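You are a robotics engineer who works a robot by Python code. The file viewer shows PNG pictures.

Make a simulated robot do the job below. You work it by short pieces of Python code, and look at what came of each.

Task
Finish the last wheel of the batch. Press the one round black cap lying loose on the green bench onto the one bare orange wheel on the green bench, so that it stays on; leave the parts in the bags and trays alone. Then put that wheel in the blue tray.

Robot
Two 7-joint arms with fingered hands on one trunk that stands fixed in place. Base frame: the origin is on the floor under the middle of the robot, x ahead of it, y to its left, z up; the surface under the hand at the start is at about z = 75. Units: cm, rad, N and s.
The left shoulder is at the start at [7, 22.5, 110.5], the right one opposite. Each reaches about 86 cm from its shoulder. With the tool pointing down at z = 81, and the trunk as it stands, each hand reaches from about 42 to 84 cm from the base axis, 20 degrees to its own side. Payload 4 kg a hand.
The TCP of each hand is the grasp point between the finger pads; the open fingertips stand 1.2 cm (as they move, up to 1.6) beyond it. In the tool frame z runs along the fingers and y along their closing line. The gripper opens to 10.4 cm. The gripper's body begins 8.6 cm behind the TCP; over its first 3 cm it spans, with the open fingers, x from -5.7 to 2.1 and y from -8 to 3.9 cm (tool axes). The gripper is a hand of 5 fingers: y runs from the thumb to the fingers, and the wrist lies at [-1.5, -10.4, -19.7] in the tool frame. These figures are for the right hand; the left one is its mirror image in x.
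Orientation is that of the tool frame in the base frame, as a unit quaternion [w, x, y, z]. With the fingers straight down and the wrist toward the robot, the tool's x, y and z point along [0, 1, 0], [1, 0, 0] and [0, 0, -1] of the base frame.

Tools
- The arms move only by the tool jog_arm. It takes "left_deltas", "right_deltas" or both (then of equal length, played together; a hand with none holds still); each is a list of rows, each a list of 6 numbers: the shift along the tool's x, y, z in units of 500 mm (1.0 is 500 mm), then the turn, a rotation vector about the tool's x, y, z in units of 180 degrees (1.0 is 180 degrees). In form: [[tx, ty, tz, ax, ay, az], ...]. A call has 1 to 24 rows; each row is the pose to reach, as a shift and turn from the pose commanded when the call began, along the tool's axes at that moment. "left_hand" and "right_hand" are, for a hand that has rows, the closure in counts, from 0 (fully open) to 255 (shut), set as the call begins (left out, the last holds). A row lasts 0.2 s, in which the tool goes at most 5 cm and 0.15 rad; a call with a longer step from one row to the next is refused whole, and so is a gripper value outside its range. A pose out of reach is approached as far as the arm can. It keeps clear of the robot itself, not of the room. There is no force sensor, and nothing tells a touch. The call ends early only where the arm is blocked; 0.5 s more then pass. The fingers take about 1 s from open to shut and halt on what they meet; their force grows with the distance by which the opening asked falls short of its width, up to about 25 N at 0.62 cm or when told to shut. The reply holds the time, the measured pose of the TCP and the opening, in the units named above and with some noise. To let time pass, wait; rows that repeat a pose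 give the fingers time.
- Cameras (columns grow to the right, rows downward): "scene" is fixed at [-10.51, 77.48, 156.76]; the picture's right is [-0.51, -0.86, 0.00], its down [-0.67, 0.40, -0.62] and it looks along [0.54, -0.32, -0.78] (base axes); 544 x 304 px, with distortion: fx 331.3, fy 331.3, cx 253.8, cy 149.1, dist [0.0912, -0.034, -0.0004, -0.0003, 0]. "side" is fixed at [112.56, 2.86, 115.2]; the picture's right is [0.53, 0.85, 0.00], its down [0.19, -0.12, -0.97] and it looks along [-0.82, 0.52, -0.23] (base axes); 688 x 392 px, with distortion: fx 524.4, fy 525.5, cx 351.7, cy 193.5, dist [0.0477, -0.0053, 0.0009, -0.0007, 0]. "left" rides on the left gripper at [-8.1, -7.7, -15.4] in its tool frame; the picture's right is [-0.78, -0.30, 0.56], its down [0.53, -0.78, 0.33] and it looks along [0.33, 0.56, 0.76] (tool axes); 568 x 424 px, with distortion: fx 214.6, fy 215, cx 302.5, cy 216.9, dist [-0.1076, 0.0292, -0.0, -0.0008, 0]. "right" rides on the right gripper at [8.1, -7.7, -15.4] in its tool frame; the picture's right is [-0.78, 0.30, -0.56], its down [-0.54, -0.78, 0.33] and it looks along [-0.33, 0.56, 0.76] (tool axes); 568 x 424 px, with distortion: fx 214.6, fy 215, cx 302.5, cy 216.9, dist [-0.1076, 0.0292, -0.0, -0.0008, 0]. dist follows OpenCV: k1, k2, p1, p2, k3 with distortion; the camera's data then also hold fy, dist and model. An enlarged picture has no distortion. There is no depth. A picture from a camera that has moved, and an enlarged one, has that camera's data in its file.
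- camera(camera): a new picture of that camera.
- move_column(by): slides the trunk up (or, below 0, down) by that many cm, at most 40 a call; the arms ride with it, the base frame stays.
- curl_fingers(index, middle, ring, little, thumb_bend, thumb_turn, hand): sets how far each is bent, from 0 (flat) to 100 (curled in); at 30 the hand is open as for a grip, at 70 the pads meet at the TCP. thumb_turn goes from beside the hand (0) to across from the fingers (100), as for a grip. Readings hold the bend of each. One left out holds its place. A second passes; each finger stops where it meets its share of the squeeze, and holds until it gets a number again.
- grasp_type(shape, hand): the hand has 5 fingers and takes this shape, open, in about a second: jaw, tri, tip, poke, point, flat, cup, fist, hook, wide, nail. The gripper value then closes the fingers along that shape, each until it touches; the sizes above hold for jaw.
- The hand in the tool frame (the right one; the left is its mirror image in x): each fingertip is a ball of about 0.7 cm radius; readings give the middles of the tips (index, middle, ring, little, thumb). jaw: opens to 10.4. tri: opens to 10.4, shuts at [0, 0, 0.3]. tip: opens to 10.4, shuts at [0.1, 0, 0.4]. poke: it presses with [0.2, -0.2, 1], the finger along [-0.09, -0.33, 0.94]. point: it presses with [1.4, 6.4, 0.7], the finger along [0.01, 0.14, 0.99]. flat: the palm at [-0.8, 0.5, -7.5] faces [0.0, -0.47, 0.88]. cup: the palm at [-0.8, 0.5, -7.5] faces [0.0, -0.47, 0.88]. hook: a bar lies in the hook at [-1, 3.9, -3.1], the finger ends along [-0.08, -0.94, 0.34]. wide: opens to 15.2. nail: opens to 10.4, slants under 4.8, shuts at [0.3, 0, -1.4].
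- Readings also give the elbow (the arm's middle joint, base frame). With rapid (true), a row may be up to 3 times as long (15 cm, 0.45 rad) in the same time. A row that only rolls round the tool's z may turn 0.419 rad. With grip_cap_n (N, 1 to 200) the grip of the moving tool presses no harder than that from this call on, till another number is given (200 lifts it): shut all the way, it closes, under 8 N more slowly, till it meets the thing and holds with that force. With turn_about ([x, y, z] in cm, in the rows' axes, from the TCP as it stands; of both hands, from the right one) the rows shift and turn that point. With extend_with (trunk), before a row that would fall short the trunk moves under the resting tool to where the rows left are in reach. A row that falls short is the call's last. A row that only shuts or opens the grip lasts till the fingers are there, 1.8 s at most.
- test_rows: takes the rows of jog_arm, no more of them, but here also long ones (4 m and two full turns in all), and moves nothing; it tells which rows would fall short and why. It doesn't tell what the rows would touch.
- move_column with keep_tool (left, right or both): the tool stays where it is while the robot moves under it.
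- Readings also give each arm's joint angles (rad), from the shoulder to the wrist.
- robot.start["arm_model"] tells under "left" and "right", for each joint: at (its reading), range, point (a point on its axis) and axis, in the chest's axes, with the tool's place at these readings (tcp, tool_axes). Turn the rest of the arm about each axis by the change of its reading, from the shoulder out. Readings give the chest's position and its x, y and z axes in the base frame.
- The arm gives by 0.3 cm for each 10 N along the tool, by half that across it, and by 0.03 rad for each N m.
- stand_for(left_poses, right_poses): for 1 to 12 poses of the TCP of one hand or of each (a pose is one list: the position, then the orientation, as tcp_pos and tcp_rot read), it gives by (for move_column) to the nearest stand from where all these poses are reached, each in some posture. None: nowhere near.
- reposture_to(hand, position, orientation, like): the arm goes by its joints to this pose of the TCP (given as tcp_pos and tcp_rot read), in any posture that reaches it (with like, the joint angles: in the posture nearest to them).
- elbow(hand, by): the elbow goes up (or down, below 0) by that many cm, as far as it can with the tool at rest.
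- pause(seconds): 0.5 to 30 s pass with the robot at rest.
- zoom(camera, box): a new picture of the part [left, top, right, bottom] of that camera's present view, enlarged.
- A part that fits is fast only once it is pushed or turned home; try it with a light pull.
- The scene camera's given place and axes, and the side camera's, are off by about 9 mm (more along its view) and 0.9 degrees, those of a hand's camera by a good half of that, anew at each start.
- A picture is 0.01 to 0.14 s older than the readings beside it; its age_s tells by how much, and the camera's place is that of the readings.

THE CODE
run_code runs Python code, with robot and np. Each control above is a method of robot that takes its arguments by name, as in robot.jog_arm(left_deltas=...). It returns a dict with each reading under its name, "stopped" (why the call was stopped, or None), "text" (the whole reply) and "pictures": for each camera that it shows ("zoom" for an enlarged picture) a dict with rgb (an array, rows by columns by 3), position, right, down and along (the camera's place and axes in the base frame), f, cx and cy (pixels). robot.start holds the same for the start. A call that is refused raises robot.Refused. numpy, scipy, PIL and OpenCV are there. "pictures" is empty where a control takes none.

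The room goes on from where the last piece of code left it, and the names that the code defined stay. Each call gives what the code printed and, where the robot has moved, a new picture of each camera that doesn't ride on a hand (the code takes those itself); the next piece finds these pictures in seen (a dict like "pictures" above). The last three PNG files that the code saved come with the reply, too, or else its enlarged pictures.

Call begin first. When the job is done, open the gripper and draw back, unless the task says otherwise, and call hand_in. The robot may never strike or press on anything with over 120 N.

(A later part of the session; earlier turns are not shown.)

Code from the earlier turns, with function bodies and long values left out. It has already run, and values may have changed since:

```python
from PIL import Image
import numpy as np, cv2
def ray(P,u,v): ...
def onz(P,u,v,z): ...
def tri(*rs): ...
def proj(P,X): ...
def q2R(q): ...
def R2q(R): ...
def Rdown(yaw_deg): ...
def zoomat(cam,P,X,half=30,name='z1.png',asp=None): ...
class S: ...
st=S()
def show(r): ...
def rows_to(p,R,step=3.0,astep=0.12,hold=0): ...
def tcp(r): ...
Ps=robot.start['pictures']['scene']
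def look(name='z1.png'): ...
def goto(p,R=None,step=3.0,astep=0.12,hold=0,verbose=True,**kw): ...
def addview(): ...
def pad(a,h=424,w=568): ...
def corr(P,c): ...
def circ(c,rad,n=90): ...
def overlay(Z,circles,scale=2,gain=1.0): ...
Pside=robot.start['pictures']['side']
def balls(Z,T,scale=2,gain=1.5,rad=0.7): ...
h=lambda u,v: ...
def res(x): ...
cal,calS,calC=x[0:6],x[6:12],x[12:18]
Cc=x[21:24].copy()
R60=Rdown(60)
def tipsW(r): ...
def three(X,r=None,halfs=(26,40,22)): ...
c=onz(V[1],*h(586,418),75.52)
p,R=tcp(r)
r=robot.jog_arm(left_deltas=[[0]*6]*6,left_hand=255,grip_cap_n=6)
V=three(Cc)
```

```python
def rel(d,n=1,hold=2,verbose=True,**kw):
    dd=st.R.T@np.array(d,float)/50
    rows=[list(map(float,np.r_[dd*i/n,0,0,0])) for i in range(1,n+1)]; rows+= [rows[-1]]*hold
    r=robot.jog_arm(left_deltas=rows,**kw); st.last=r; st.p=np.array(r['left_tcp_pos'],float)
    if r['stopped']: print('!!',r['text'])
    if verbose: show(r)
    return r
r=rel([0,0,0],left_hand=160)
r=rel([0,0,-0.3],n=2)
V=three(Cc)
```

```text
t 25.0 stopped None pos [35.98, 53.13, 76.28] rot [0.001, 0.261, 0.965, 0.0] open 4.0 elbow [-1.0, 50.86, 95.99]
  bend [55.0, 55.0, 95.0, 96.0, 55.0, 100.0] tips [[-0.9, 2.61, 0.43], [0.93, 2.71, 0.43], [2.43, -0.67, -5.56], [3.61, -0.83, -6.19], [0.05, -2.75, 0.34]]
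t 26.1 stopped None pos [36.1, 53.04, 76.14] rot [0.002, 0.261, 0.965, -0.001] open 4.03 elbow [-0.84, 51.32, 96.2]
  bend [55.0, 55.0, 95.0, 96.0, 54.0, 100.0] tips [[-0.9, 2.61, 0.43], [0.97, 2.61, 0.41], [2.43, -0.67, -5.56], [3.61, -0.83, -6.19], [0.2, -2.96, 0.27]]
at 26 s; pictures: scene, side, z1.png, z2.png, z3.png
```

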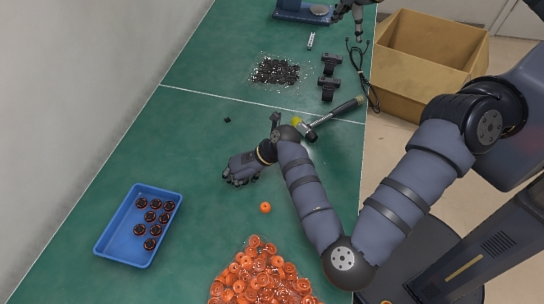

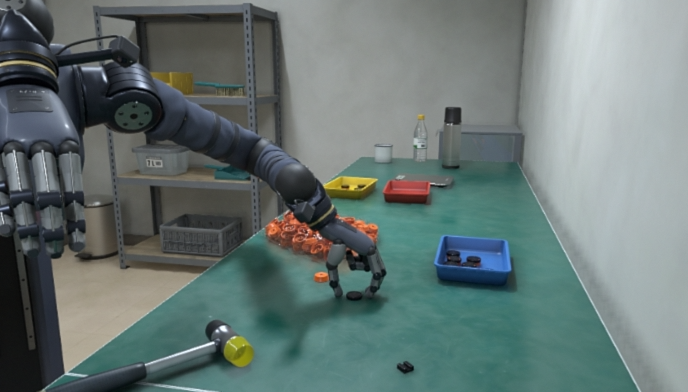

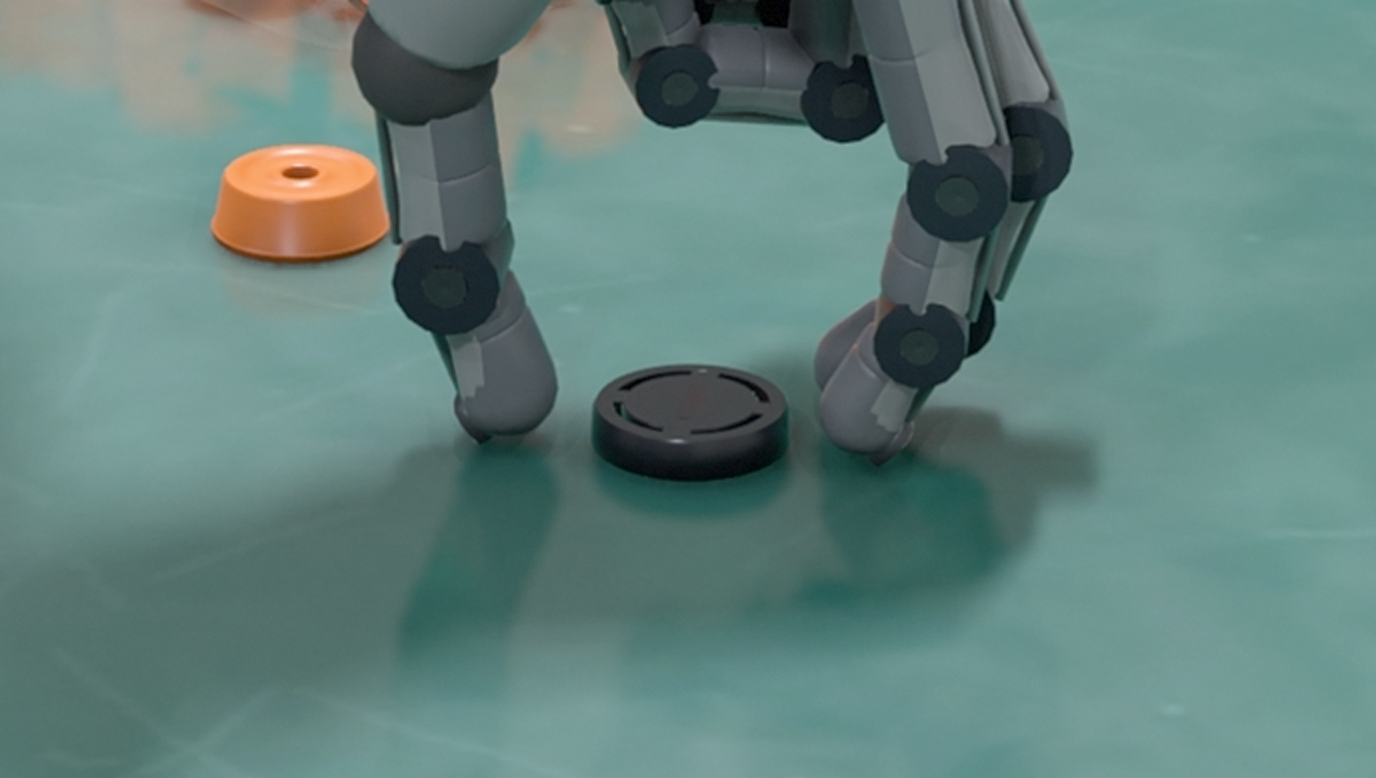

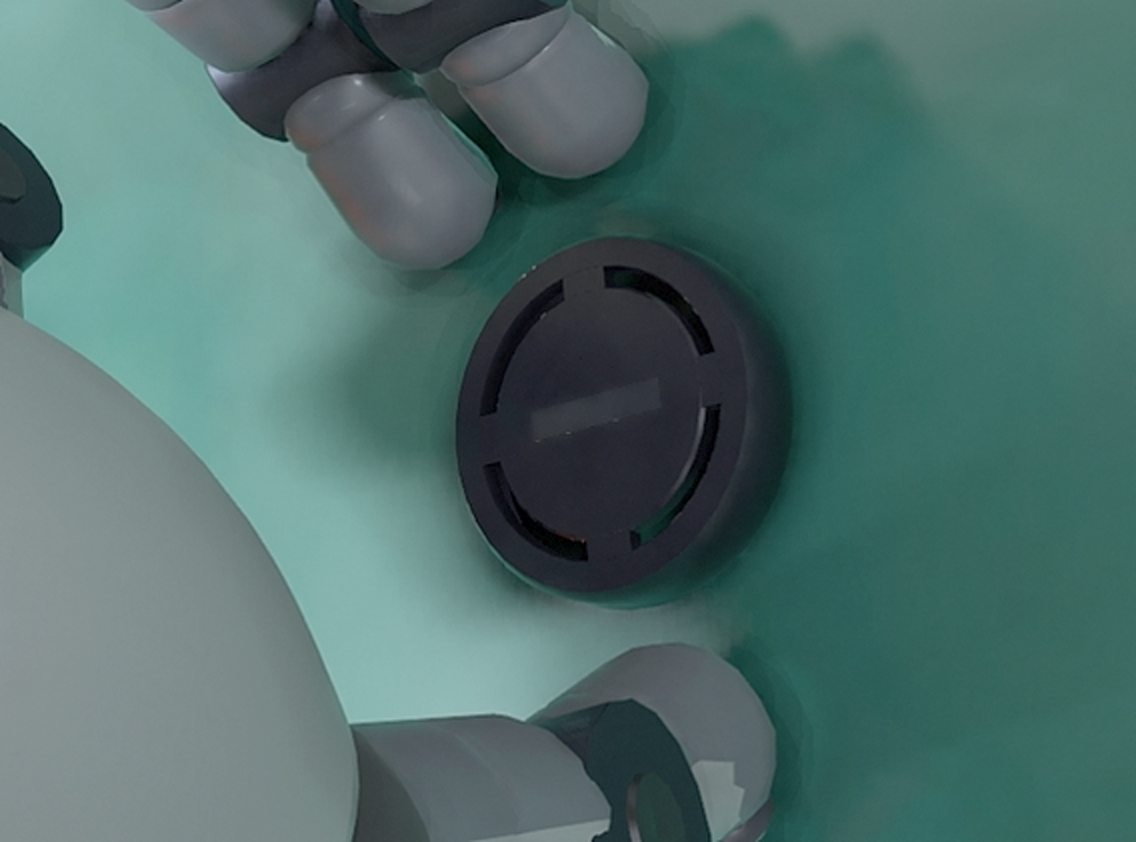

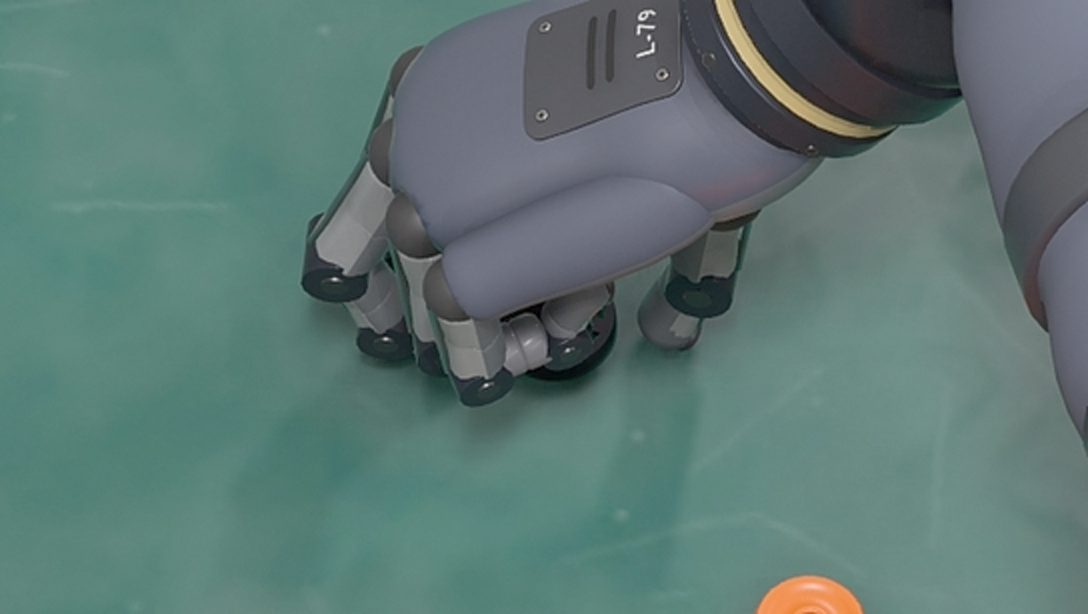

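```python
r=rel([0,0,0],hold=5,left_hand=255,grip_cap_n=3)
Va=three(Cc)
Image.open('z1.png').save('a.png')
r=rel([0,0,1.6],n=3)
V=three(Cc+[0,0,1])
Image.open('a.png').save('z3.png')
```

```text
t 27.8 stopped None pos [36.19, 53.12, 76.17] rot [0.002, 0.261, 0.965, 0.0] open 2.04 elbow [-0.84, 51.32, 96.2]
  bend [66.0, 67.0, 95.0, 96.0, 57.0, 100.0] tips [[-0.8, 1.21, 0.41], [0.91, 1.07, 0.41], [2.49, -0.78, -5.62], [3.59, -0.81, -6.23], [0.08, -2.8, 0.33]]
t 29.3 stopped None pos [36.04, 53.14, 77.49] rot [0.001, 0.261, 0.965, 0.0] open 0.0 elbow [-0.88, 51.21, 96.06]
  bend [70.0, 71.0, 95.0, 96.0, 69.0, 100.0] tips [[-0.87, 0.41, 0.36], [0.76, 0.31, 0.39], [2.52, -0.7, -5.5], [3.71, -0.85, -6.15], [0.0, -1.0, 0.26]]
at 29 s; pictures: scene, side, z1.png, z2.png, z3.png
```

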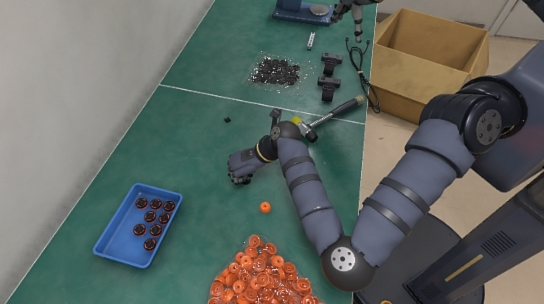

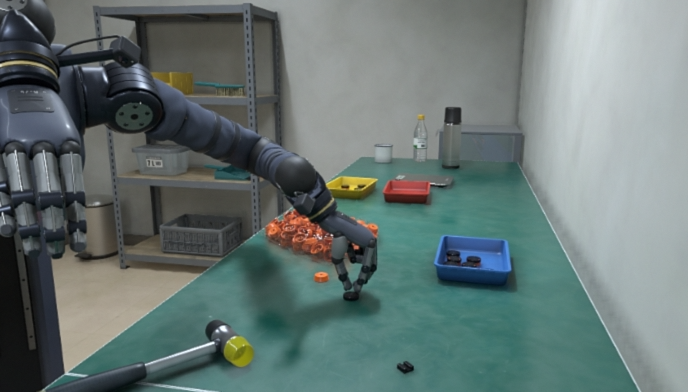

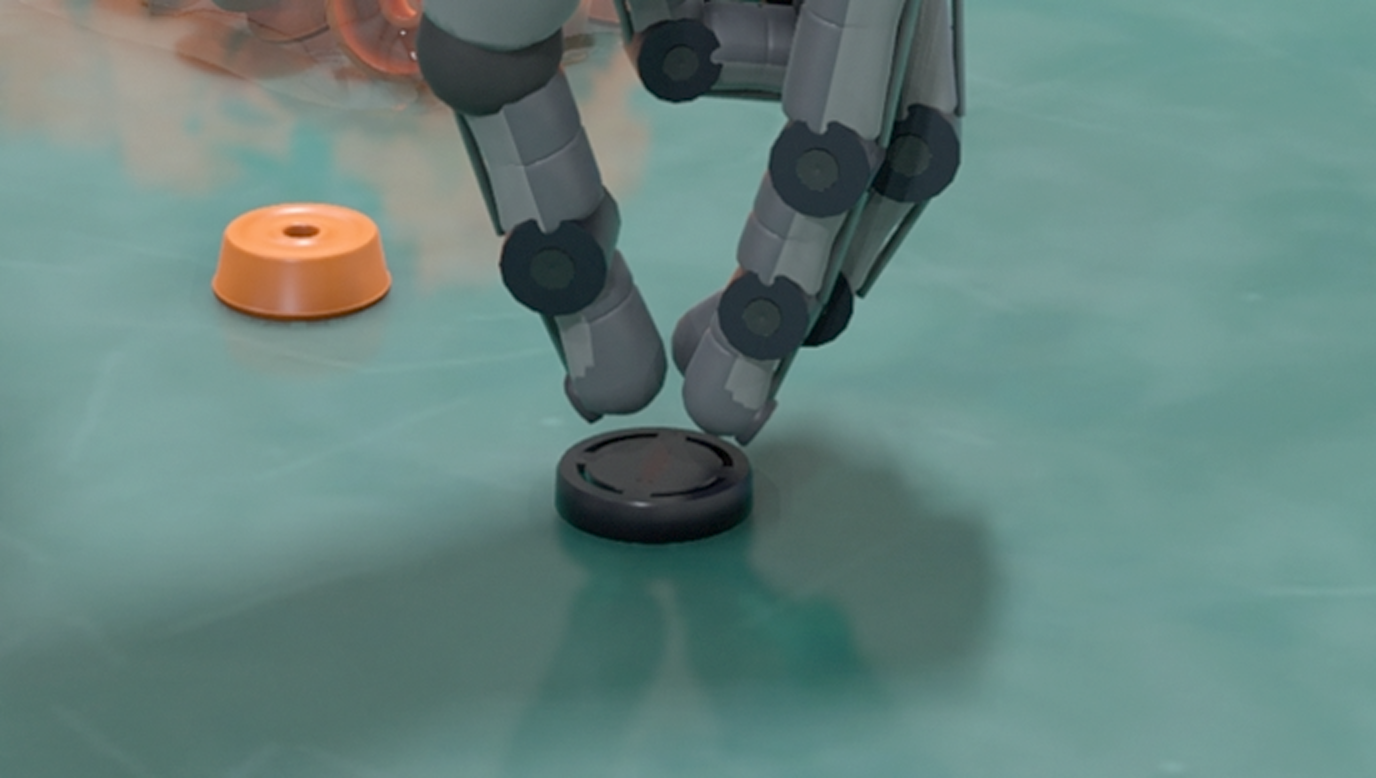

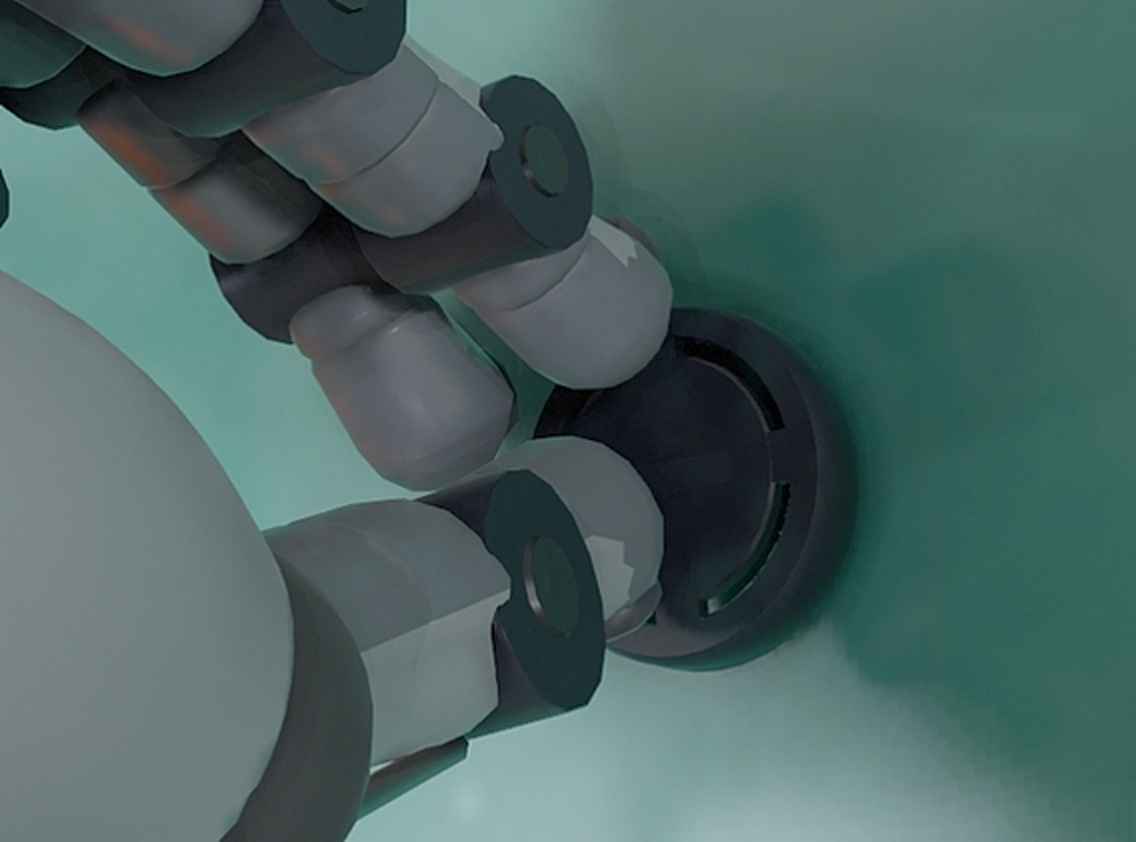

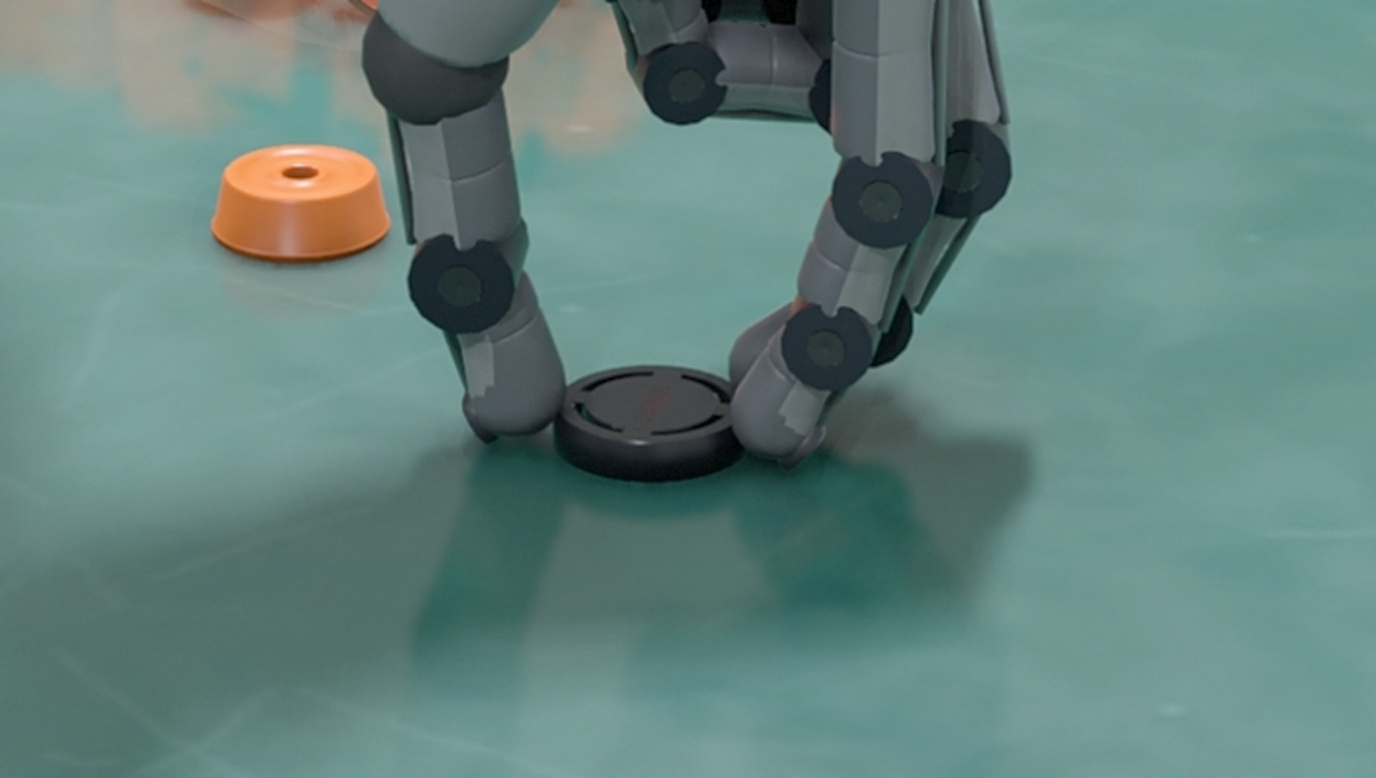

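```python
r=rel([0,0,3.0],n=2,hold=1)
r=robot.grasp_type(shape='nail',hand='left'); show(r)
ims=[]
for g in (150,165,180):
    r=rel([0,0,0],hold=4,left_hand=g,grip_cap_n=5)
    a=zoomat('side',corr(Pside,calS),st.p+[0,0,-1],half=33,name=None)
    ims.append(np.clip(255*(a['rgb']/255.)**0.7,0,255).astype(np.uint8)[:,150:550])
Image.fromarray(np.hstack(ims)).save('z1.png')
P=look(None); Zc=corr(zoomat('left',corr(P,cal),Cc,half=50,name='z2.png'),cal)
```

```text
t 30.2 stopped None pos [35.88, 52.85, 80.42] rot [0.001, 0.261, 0.965, 0.0] open 0.0 elbow [-0.57, 51.57, 97.22]
  bend [70.0, 71.0, 98.0, 99.0, 70.0, 100.0] tips [[-0.85, 0.23, 0.47], [0.76, 0.31, 0.39], [2.46, -0.72, -6.0], [3.68, -0.74, -6.59], [-0.01, -0.63, 0.34]]
t 31.1 stopped None pos [35.85, 52.9, 80.45] rot [0.001, 0.261, 0.965, 0.0] open 9.52 elbow [-0.57, 51.57, 97.22]
  bend [32.0, 93.0, 96.0, 97.0, 32.0, 100.0] tips [[-0.2, 5.73, 0.43], [0.89, -0.47, -4.6], [2.57, -0.76, -5.71], [3.58, -0.91, -6.27], [-0.1, -5.41, 0.34]]
t 33.1 stopped None pos [35.86, 52.9, 80.47] rot [0.001, 0.261, 0.965, 0.0] open 4.34 elbow [-0.57, 51.57, 97.22]
  bend [62.0, 93.0, 95.0, 96.0, 41.0, 100.0] tips [[-0.1, 2.95, -1.41], [0.93, -0.4, -4.68], [2.48, -0.69, -5.52], [3.61, -0.75, -6.19], [-0.07, -2.94, -1.51]]
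t 34.8 stopped None pos [35.86, 52.9, 80.46] rot [0.001, 0.261, 0.965, 0.0] open 3.6 elbow [-0.57, 51.57, 97.22]
  bend [66.0, 93.0, 95.0, 96.0, 46.0, 100.0] tips [[-0.19, 2.56, -1.38], [0.93, -0.4, -4.68], [2.48, -0.69, -5.52], [3.61, -0.75, -6.19], [-0.08, -2.58, -1.46]]
t 36.4 stopped None pos [35.86, 52.9, 80.46] rot [0.001, 0.261, 0.965, 0.0] open 3.14 elbow [-0.57, 51.57, 97.22]
  bend [70.0, 93.0, 95.0, 96.0, 50.0, 100.0] tips [[-0.25, 2.32, -1.47], [0.93, -0.4, -4.68], [2.48, -0.69, -5.52], [3.79, -0.75, -6.13], [-0.21, -2.29, -1.47]]
at 36 s; pictures: scene, side, z1.png, z2.png
```

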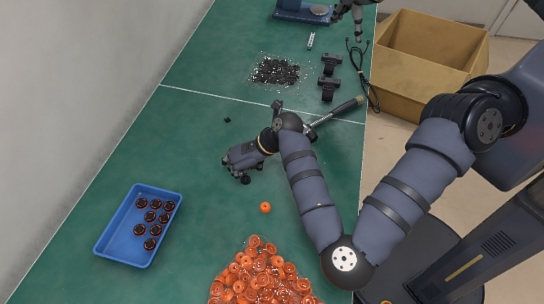

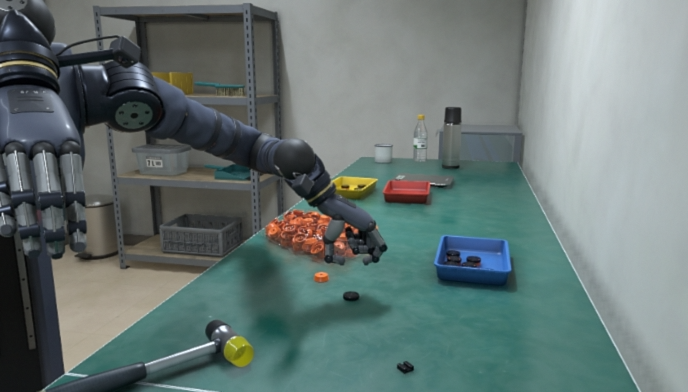

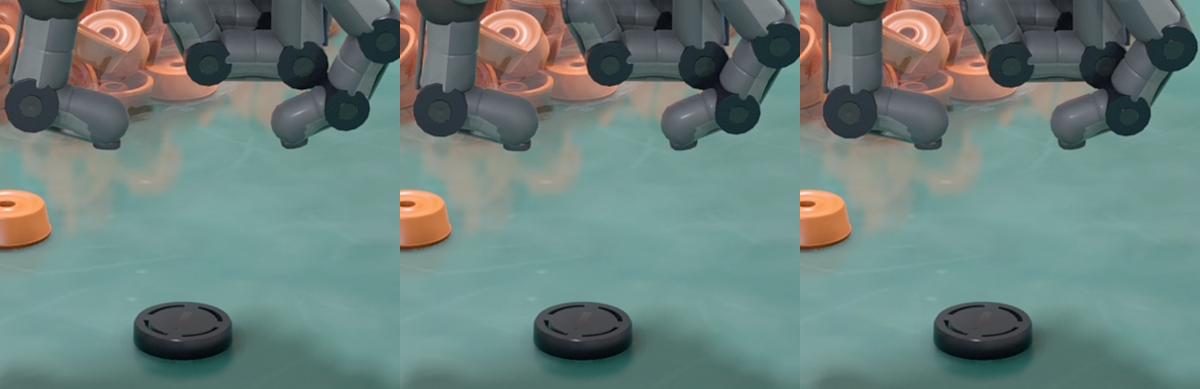

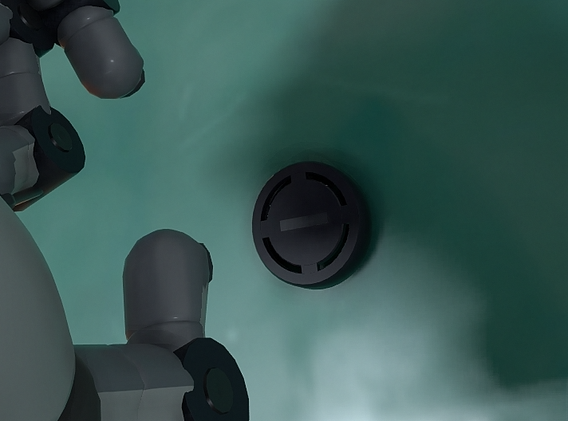

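```python
c=onz(Zc,304,222,75.54); print(c, tri(ray(Zc,304,222),ray(corr(a,calS),333,321)))
Cc2=c.copy()
r=rel([0,0,0],hold=3,left_hand=153)
tp=np.array(r['left_fingertips']); mid=(tp[0]+tp[4])/2; print(mid)
tgt=Cc2-R60@np.array([mid[0],mid[1],0]); 
r=goto([tgt[0],tgt[1],76.0],R60,step=1.5,hold=2)
r=goto([tgt[0],tgt[1],74.9],R60,step=0.5,hold=2)
print(tgt,tipsW(r))
V=three(Cc2,halfs=(26,46,22))
```

```text
[35.996 52.25  75.54 ] (array([36.007, 52.299, 75.529]), [np.float64(0.04202980573557455), np.float64(0.04202980573559304)])
t 37.5 stopped None pos [35.86, 52.9, 80.46] rot [0.001, 0.261, 0.965, 0.0] open 4.29 elbow [-0.57, 51.57, 97.22]
  bend [63.0, 93.0, 95.0, 96.0, 42.0, 100.0] tips [[-0.1, 2.8, -1.43], [0.93, -0.4, -4.68], [2.48, -0.69, -5.52], [3.79, -0.75, -6.13], [-0.07, -2.83, -1.53]]
[-0.085 -0.015 -1.48 ]
t 38.6 stopped None pos [36.0, 52.52, 75.93] rot [0.001, 0.261, 0.965, 0.0] open 4.29 elbow [-0.63, 51.2, 96.54]
  bend [63.0, 93.0, 95.0, 96.0, 42.0, 100.0] tips [[-0.1, 2.8, -1.43], [0.93, -0.4, -4.68], [2.48, -0.69, -5.52], [3.79, -0.75, -6.13], [-0.07, -2.83, -1.53]]
t 39.8 stopped None pos [35.97, 52.33, 74.98] rot [0.001, 0.261, 0.965, 0.0] open 4.29 elbow [-0.82, 50.79, 95.99]
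  bend [63.0, 93.0, 95.0, 96.0, 42.0, 100.0] tips [[-0.1, 2.8, -1.43], [0.93, -0.4, -4.68], [2.48, -0.69, -5.52], [3.79, -0.75, -6.13], [-0.07, -2.83, -1.53]]
[35.93  52.305 75.54 ] [[37.465 54.699 76.412]
 [34.956 52.456 79.658]
 [33.47  52.987 80.495]
 [32.307 53.596 81.102]
 [34.601 49.851 76.509]]
at 40 s; pictures: scene, side, z1.png, z2.png, z3.png
```

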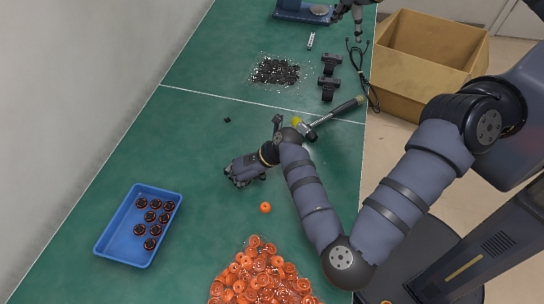

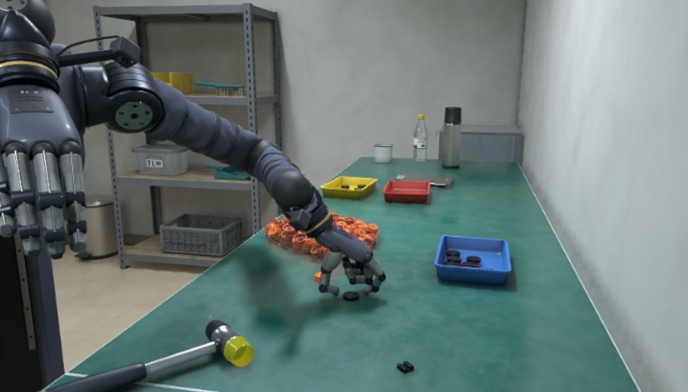

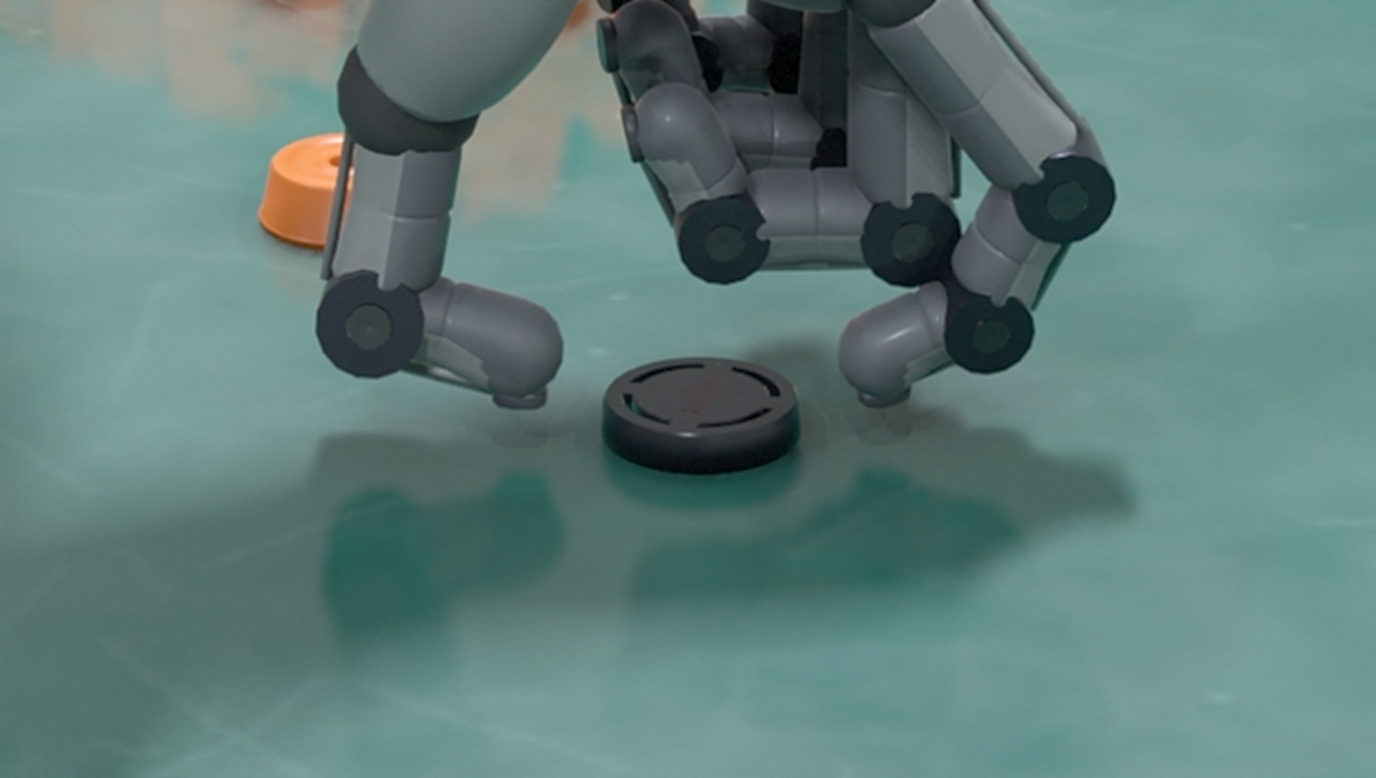

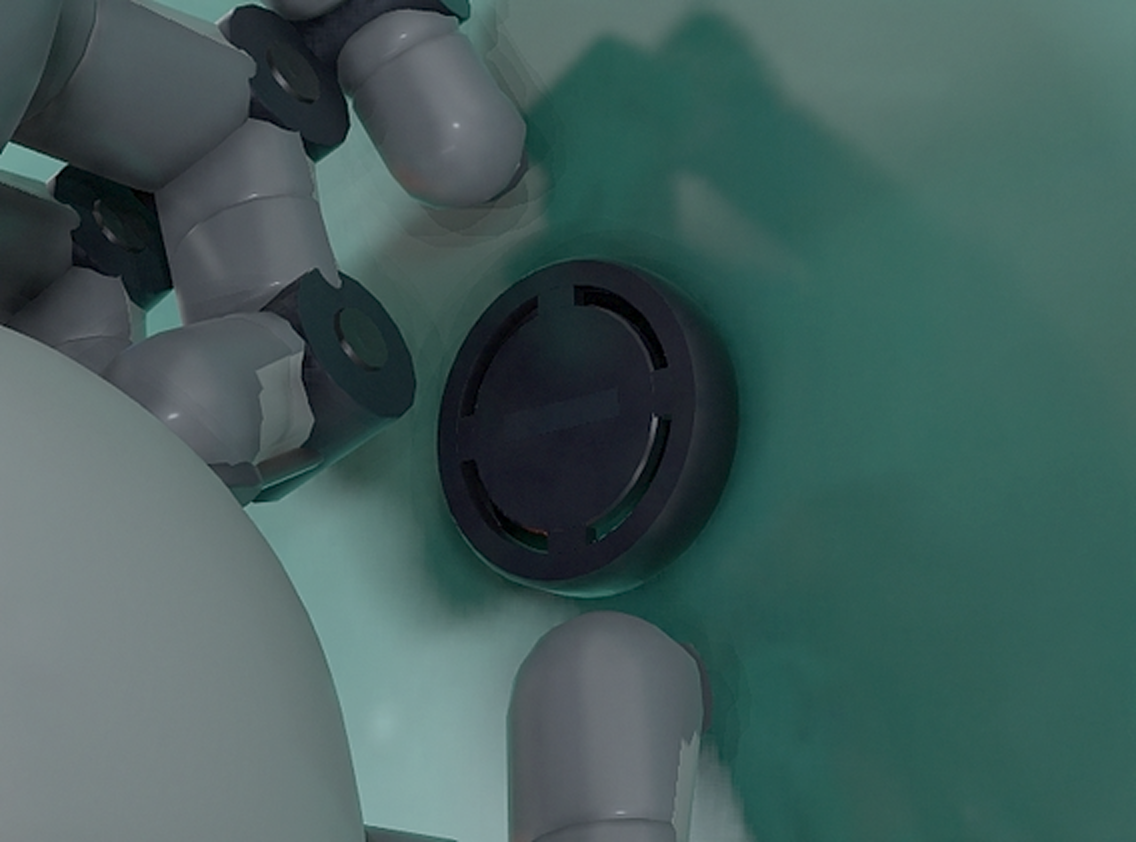

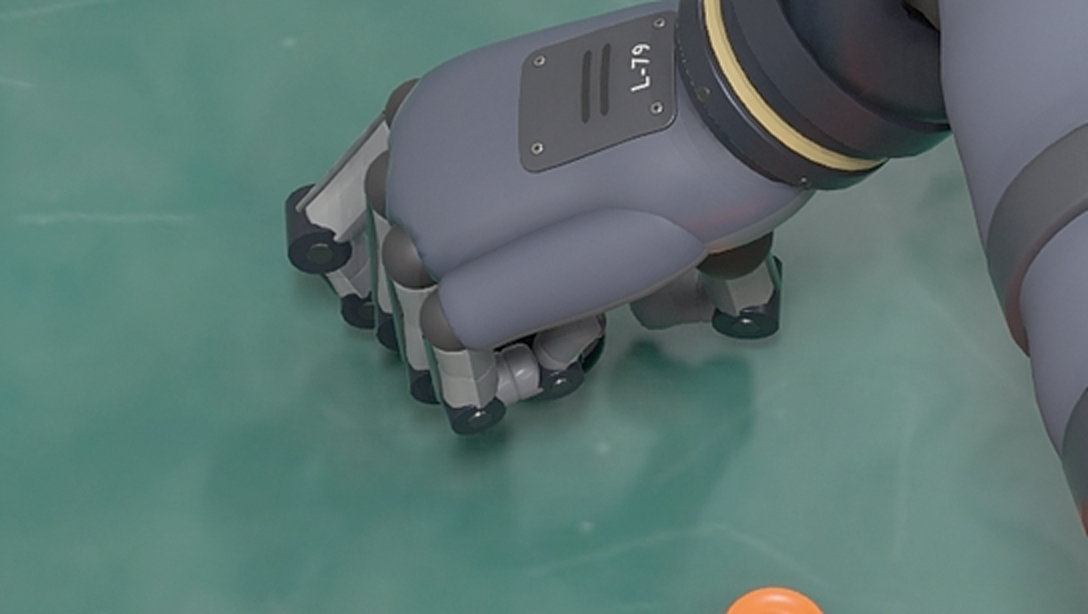

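```python
r=rel([0,0,-0.6],n=2)
Va=three(Cc2,halfs=(26,46,22)); Image.open('z1.png').save('a.png')
r=rel([0,0,0],hold=4,left_hand=255,grip_cap_n=5)
V=three(Cc2,halfs=(26,46,22)); Image.open('a.png').save('z3.png')
```

```text
t 40.7 stopped None pos [35.93, 52.45, 74.33] rot [0.001, 0.261, 0.965, 0.0] open 4.29 elbow [-0.75, 50.92, 95.57]
  bend [63.0, 93.0, 95.0, 96.0, 42.0, 100.0] tips [[-0.1, 2.8, -1.43], [0.93, -0.4, -4.68], [2.48, -0.69, -5.52], [3.79, -0.75, -6.13], [-0.07, -2.83, -1.53]]
t 43.3 stopped None pos [35.95, 52.32, 74.65] rot [0.001, 0.261, 0.965, 0.0] open 2.35 elbow [-0.75, 50.92, 95.57]
  bend [73.0, 99.0, 100.0, 100.0, 47.0, 100.0] tips [[-0.35, 1.45, -1.32], [0.84, -0.26, -5.55], [2.48, -0.65, -6.3], [3.6, -0.75, -6.9], [-0.21, -2.61, -1.43]]
at 43 s; pictures: scene, side, z1.png, z2.png, z3.png
```

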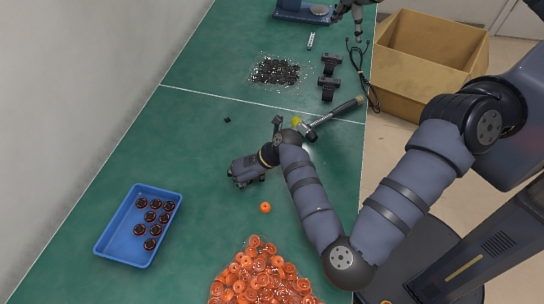

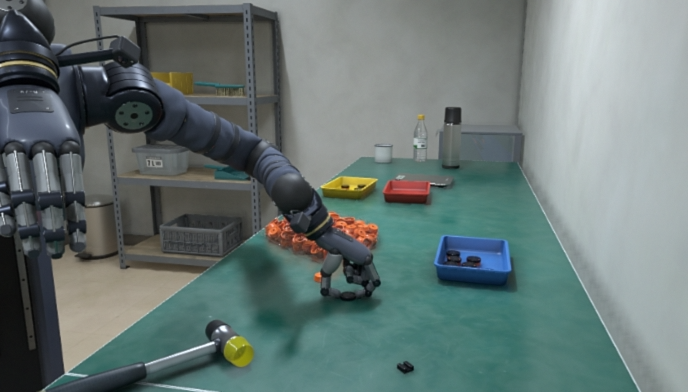

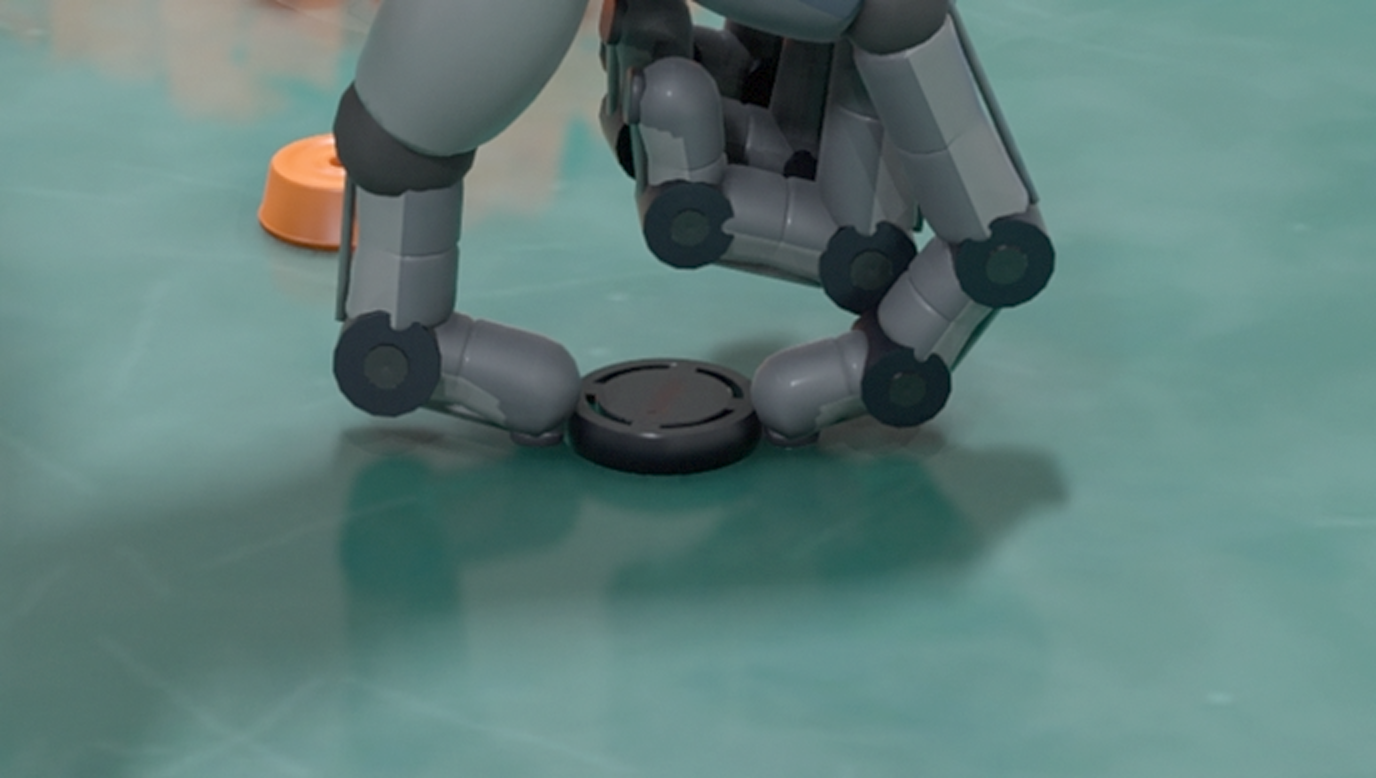

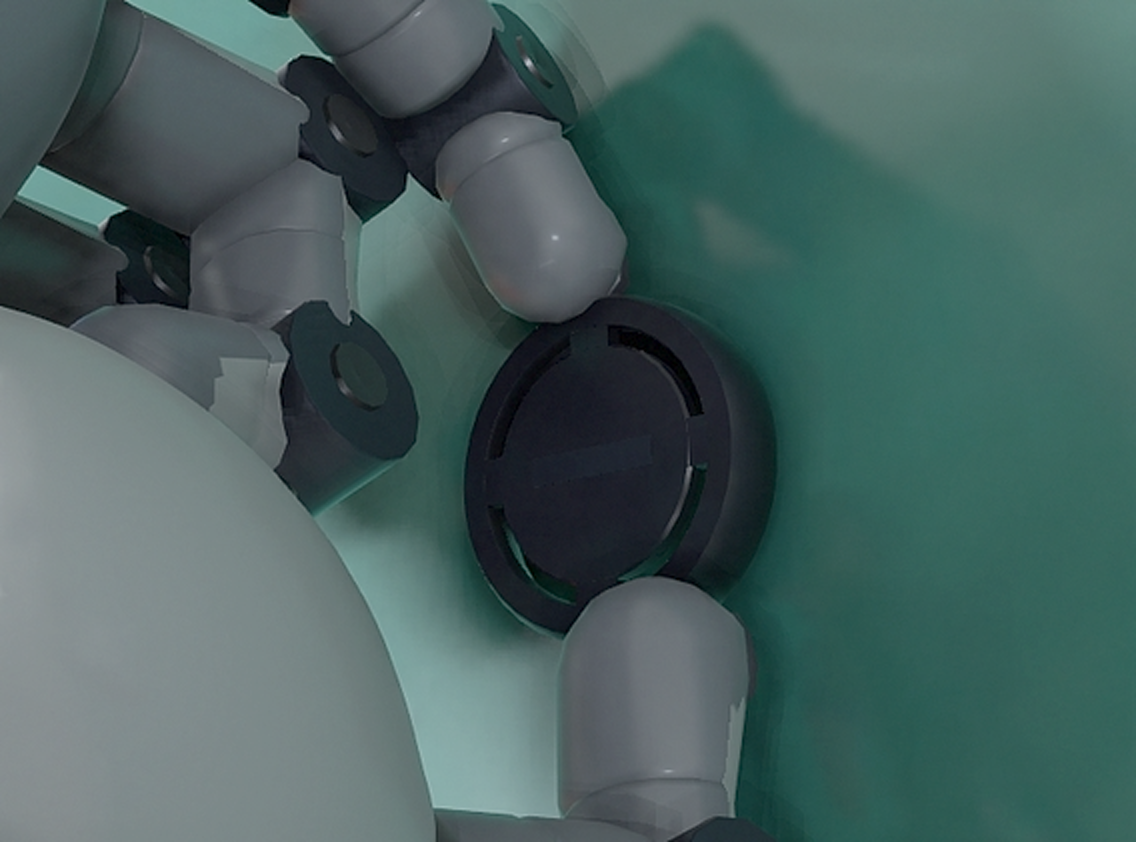

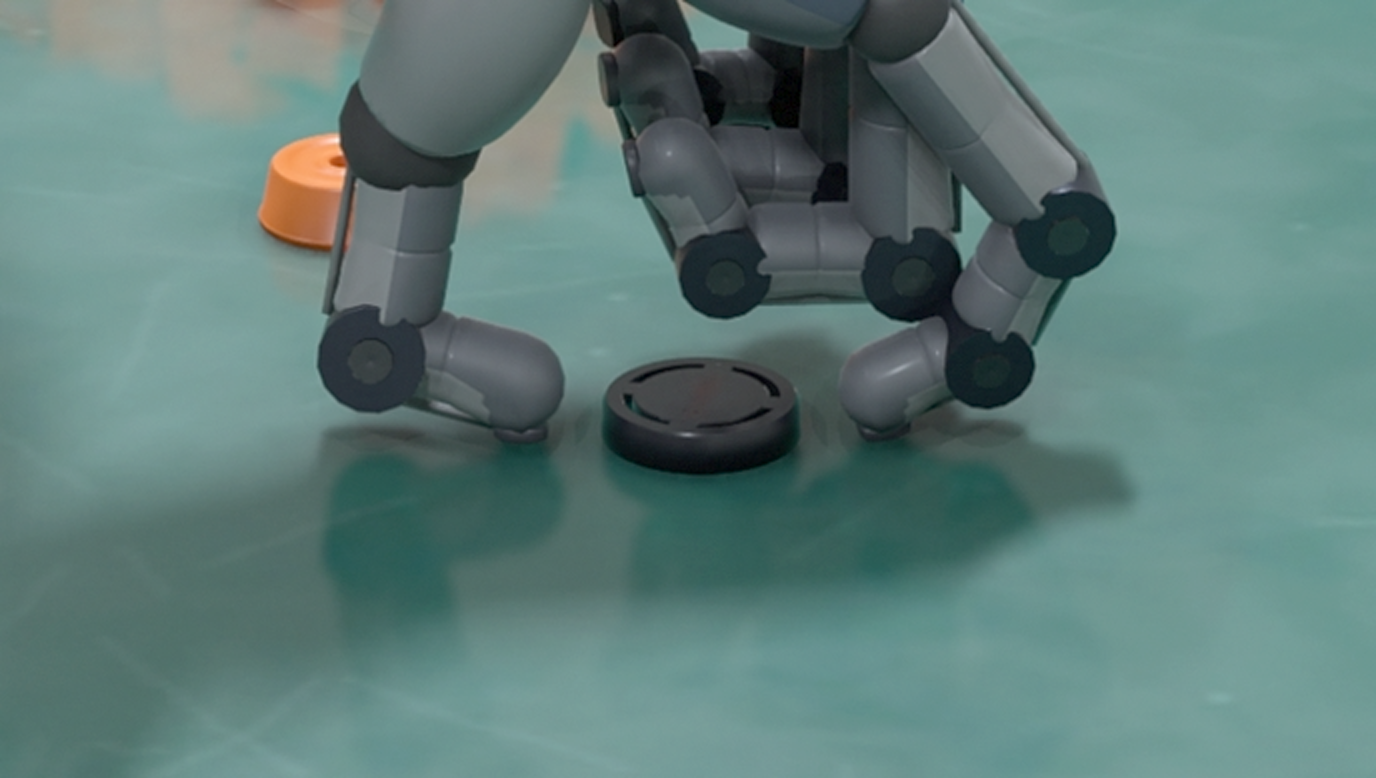

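```python
r=rel([0,0,1.6],n=2)
V=three(Cc2+[0,0,1.2],halfs=(26,46,22))
```

```text
t 44.2 stopped None pos [35.93, 52.26, 75.96] rot [0.001, 0.261, 0.965, 0.0] open 2.42 elbow [-0.82, 51.13, 96.01]
  bend [73.0, 100.0, 100.0, 100.0, 47.0, 100.0] tips [[-0.35, 1.45, -1.32], [0.86, -0.22, -5.7], [2.46, -0.52, -6.33], [3.68, -0.54, -6.87], [-0.16, -2.54, -1.51]]
at 44 s; pictures: scene, side, z1.png, z2.png, z3.png
```

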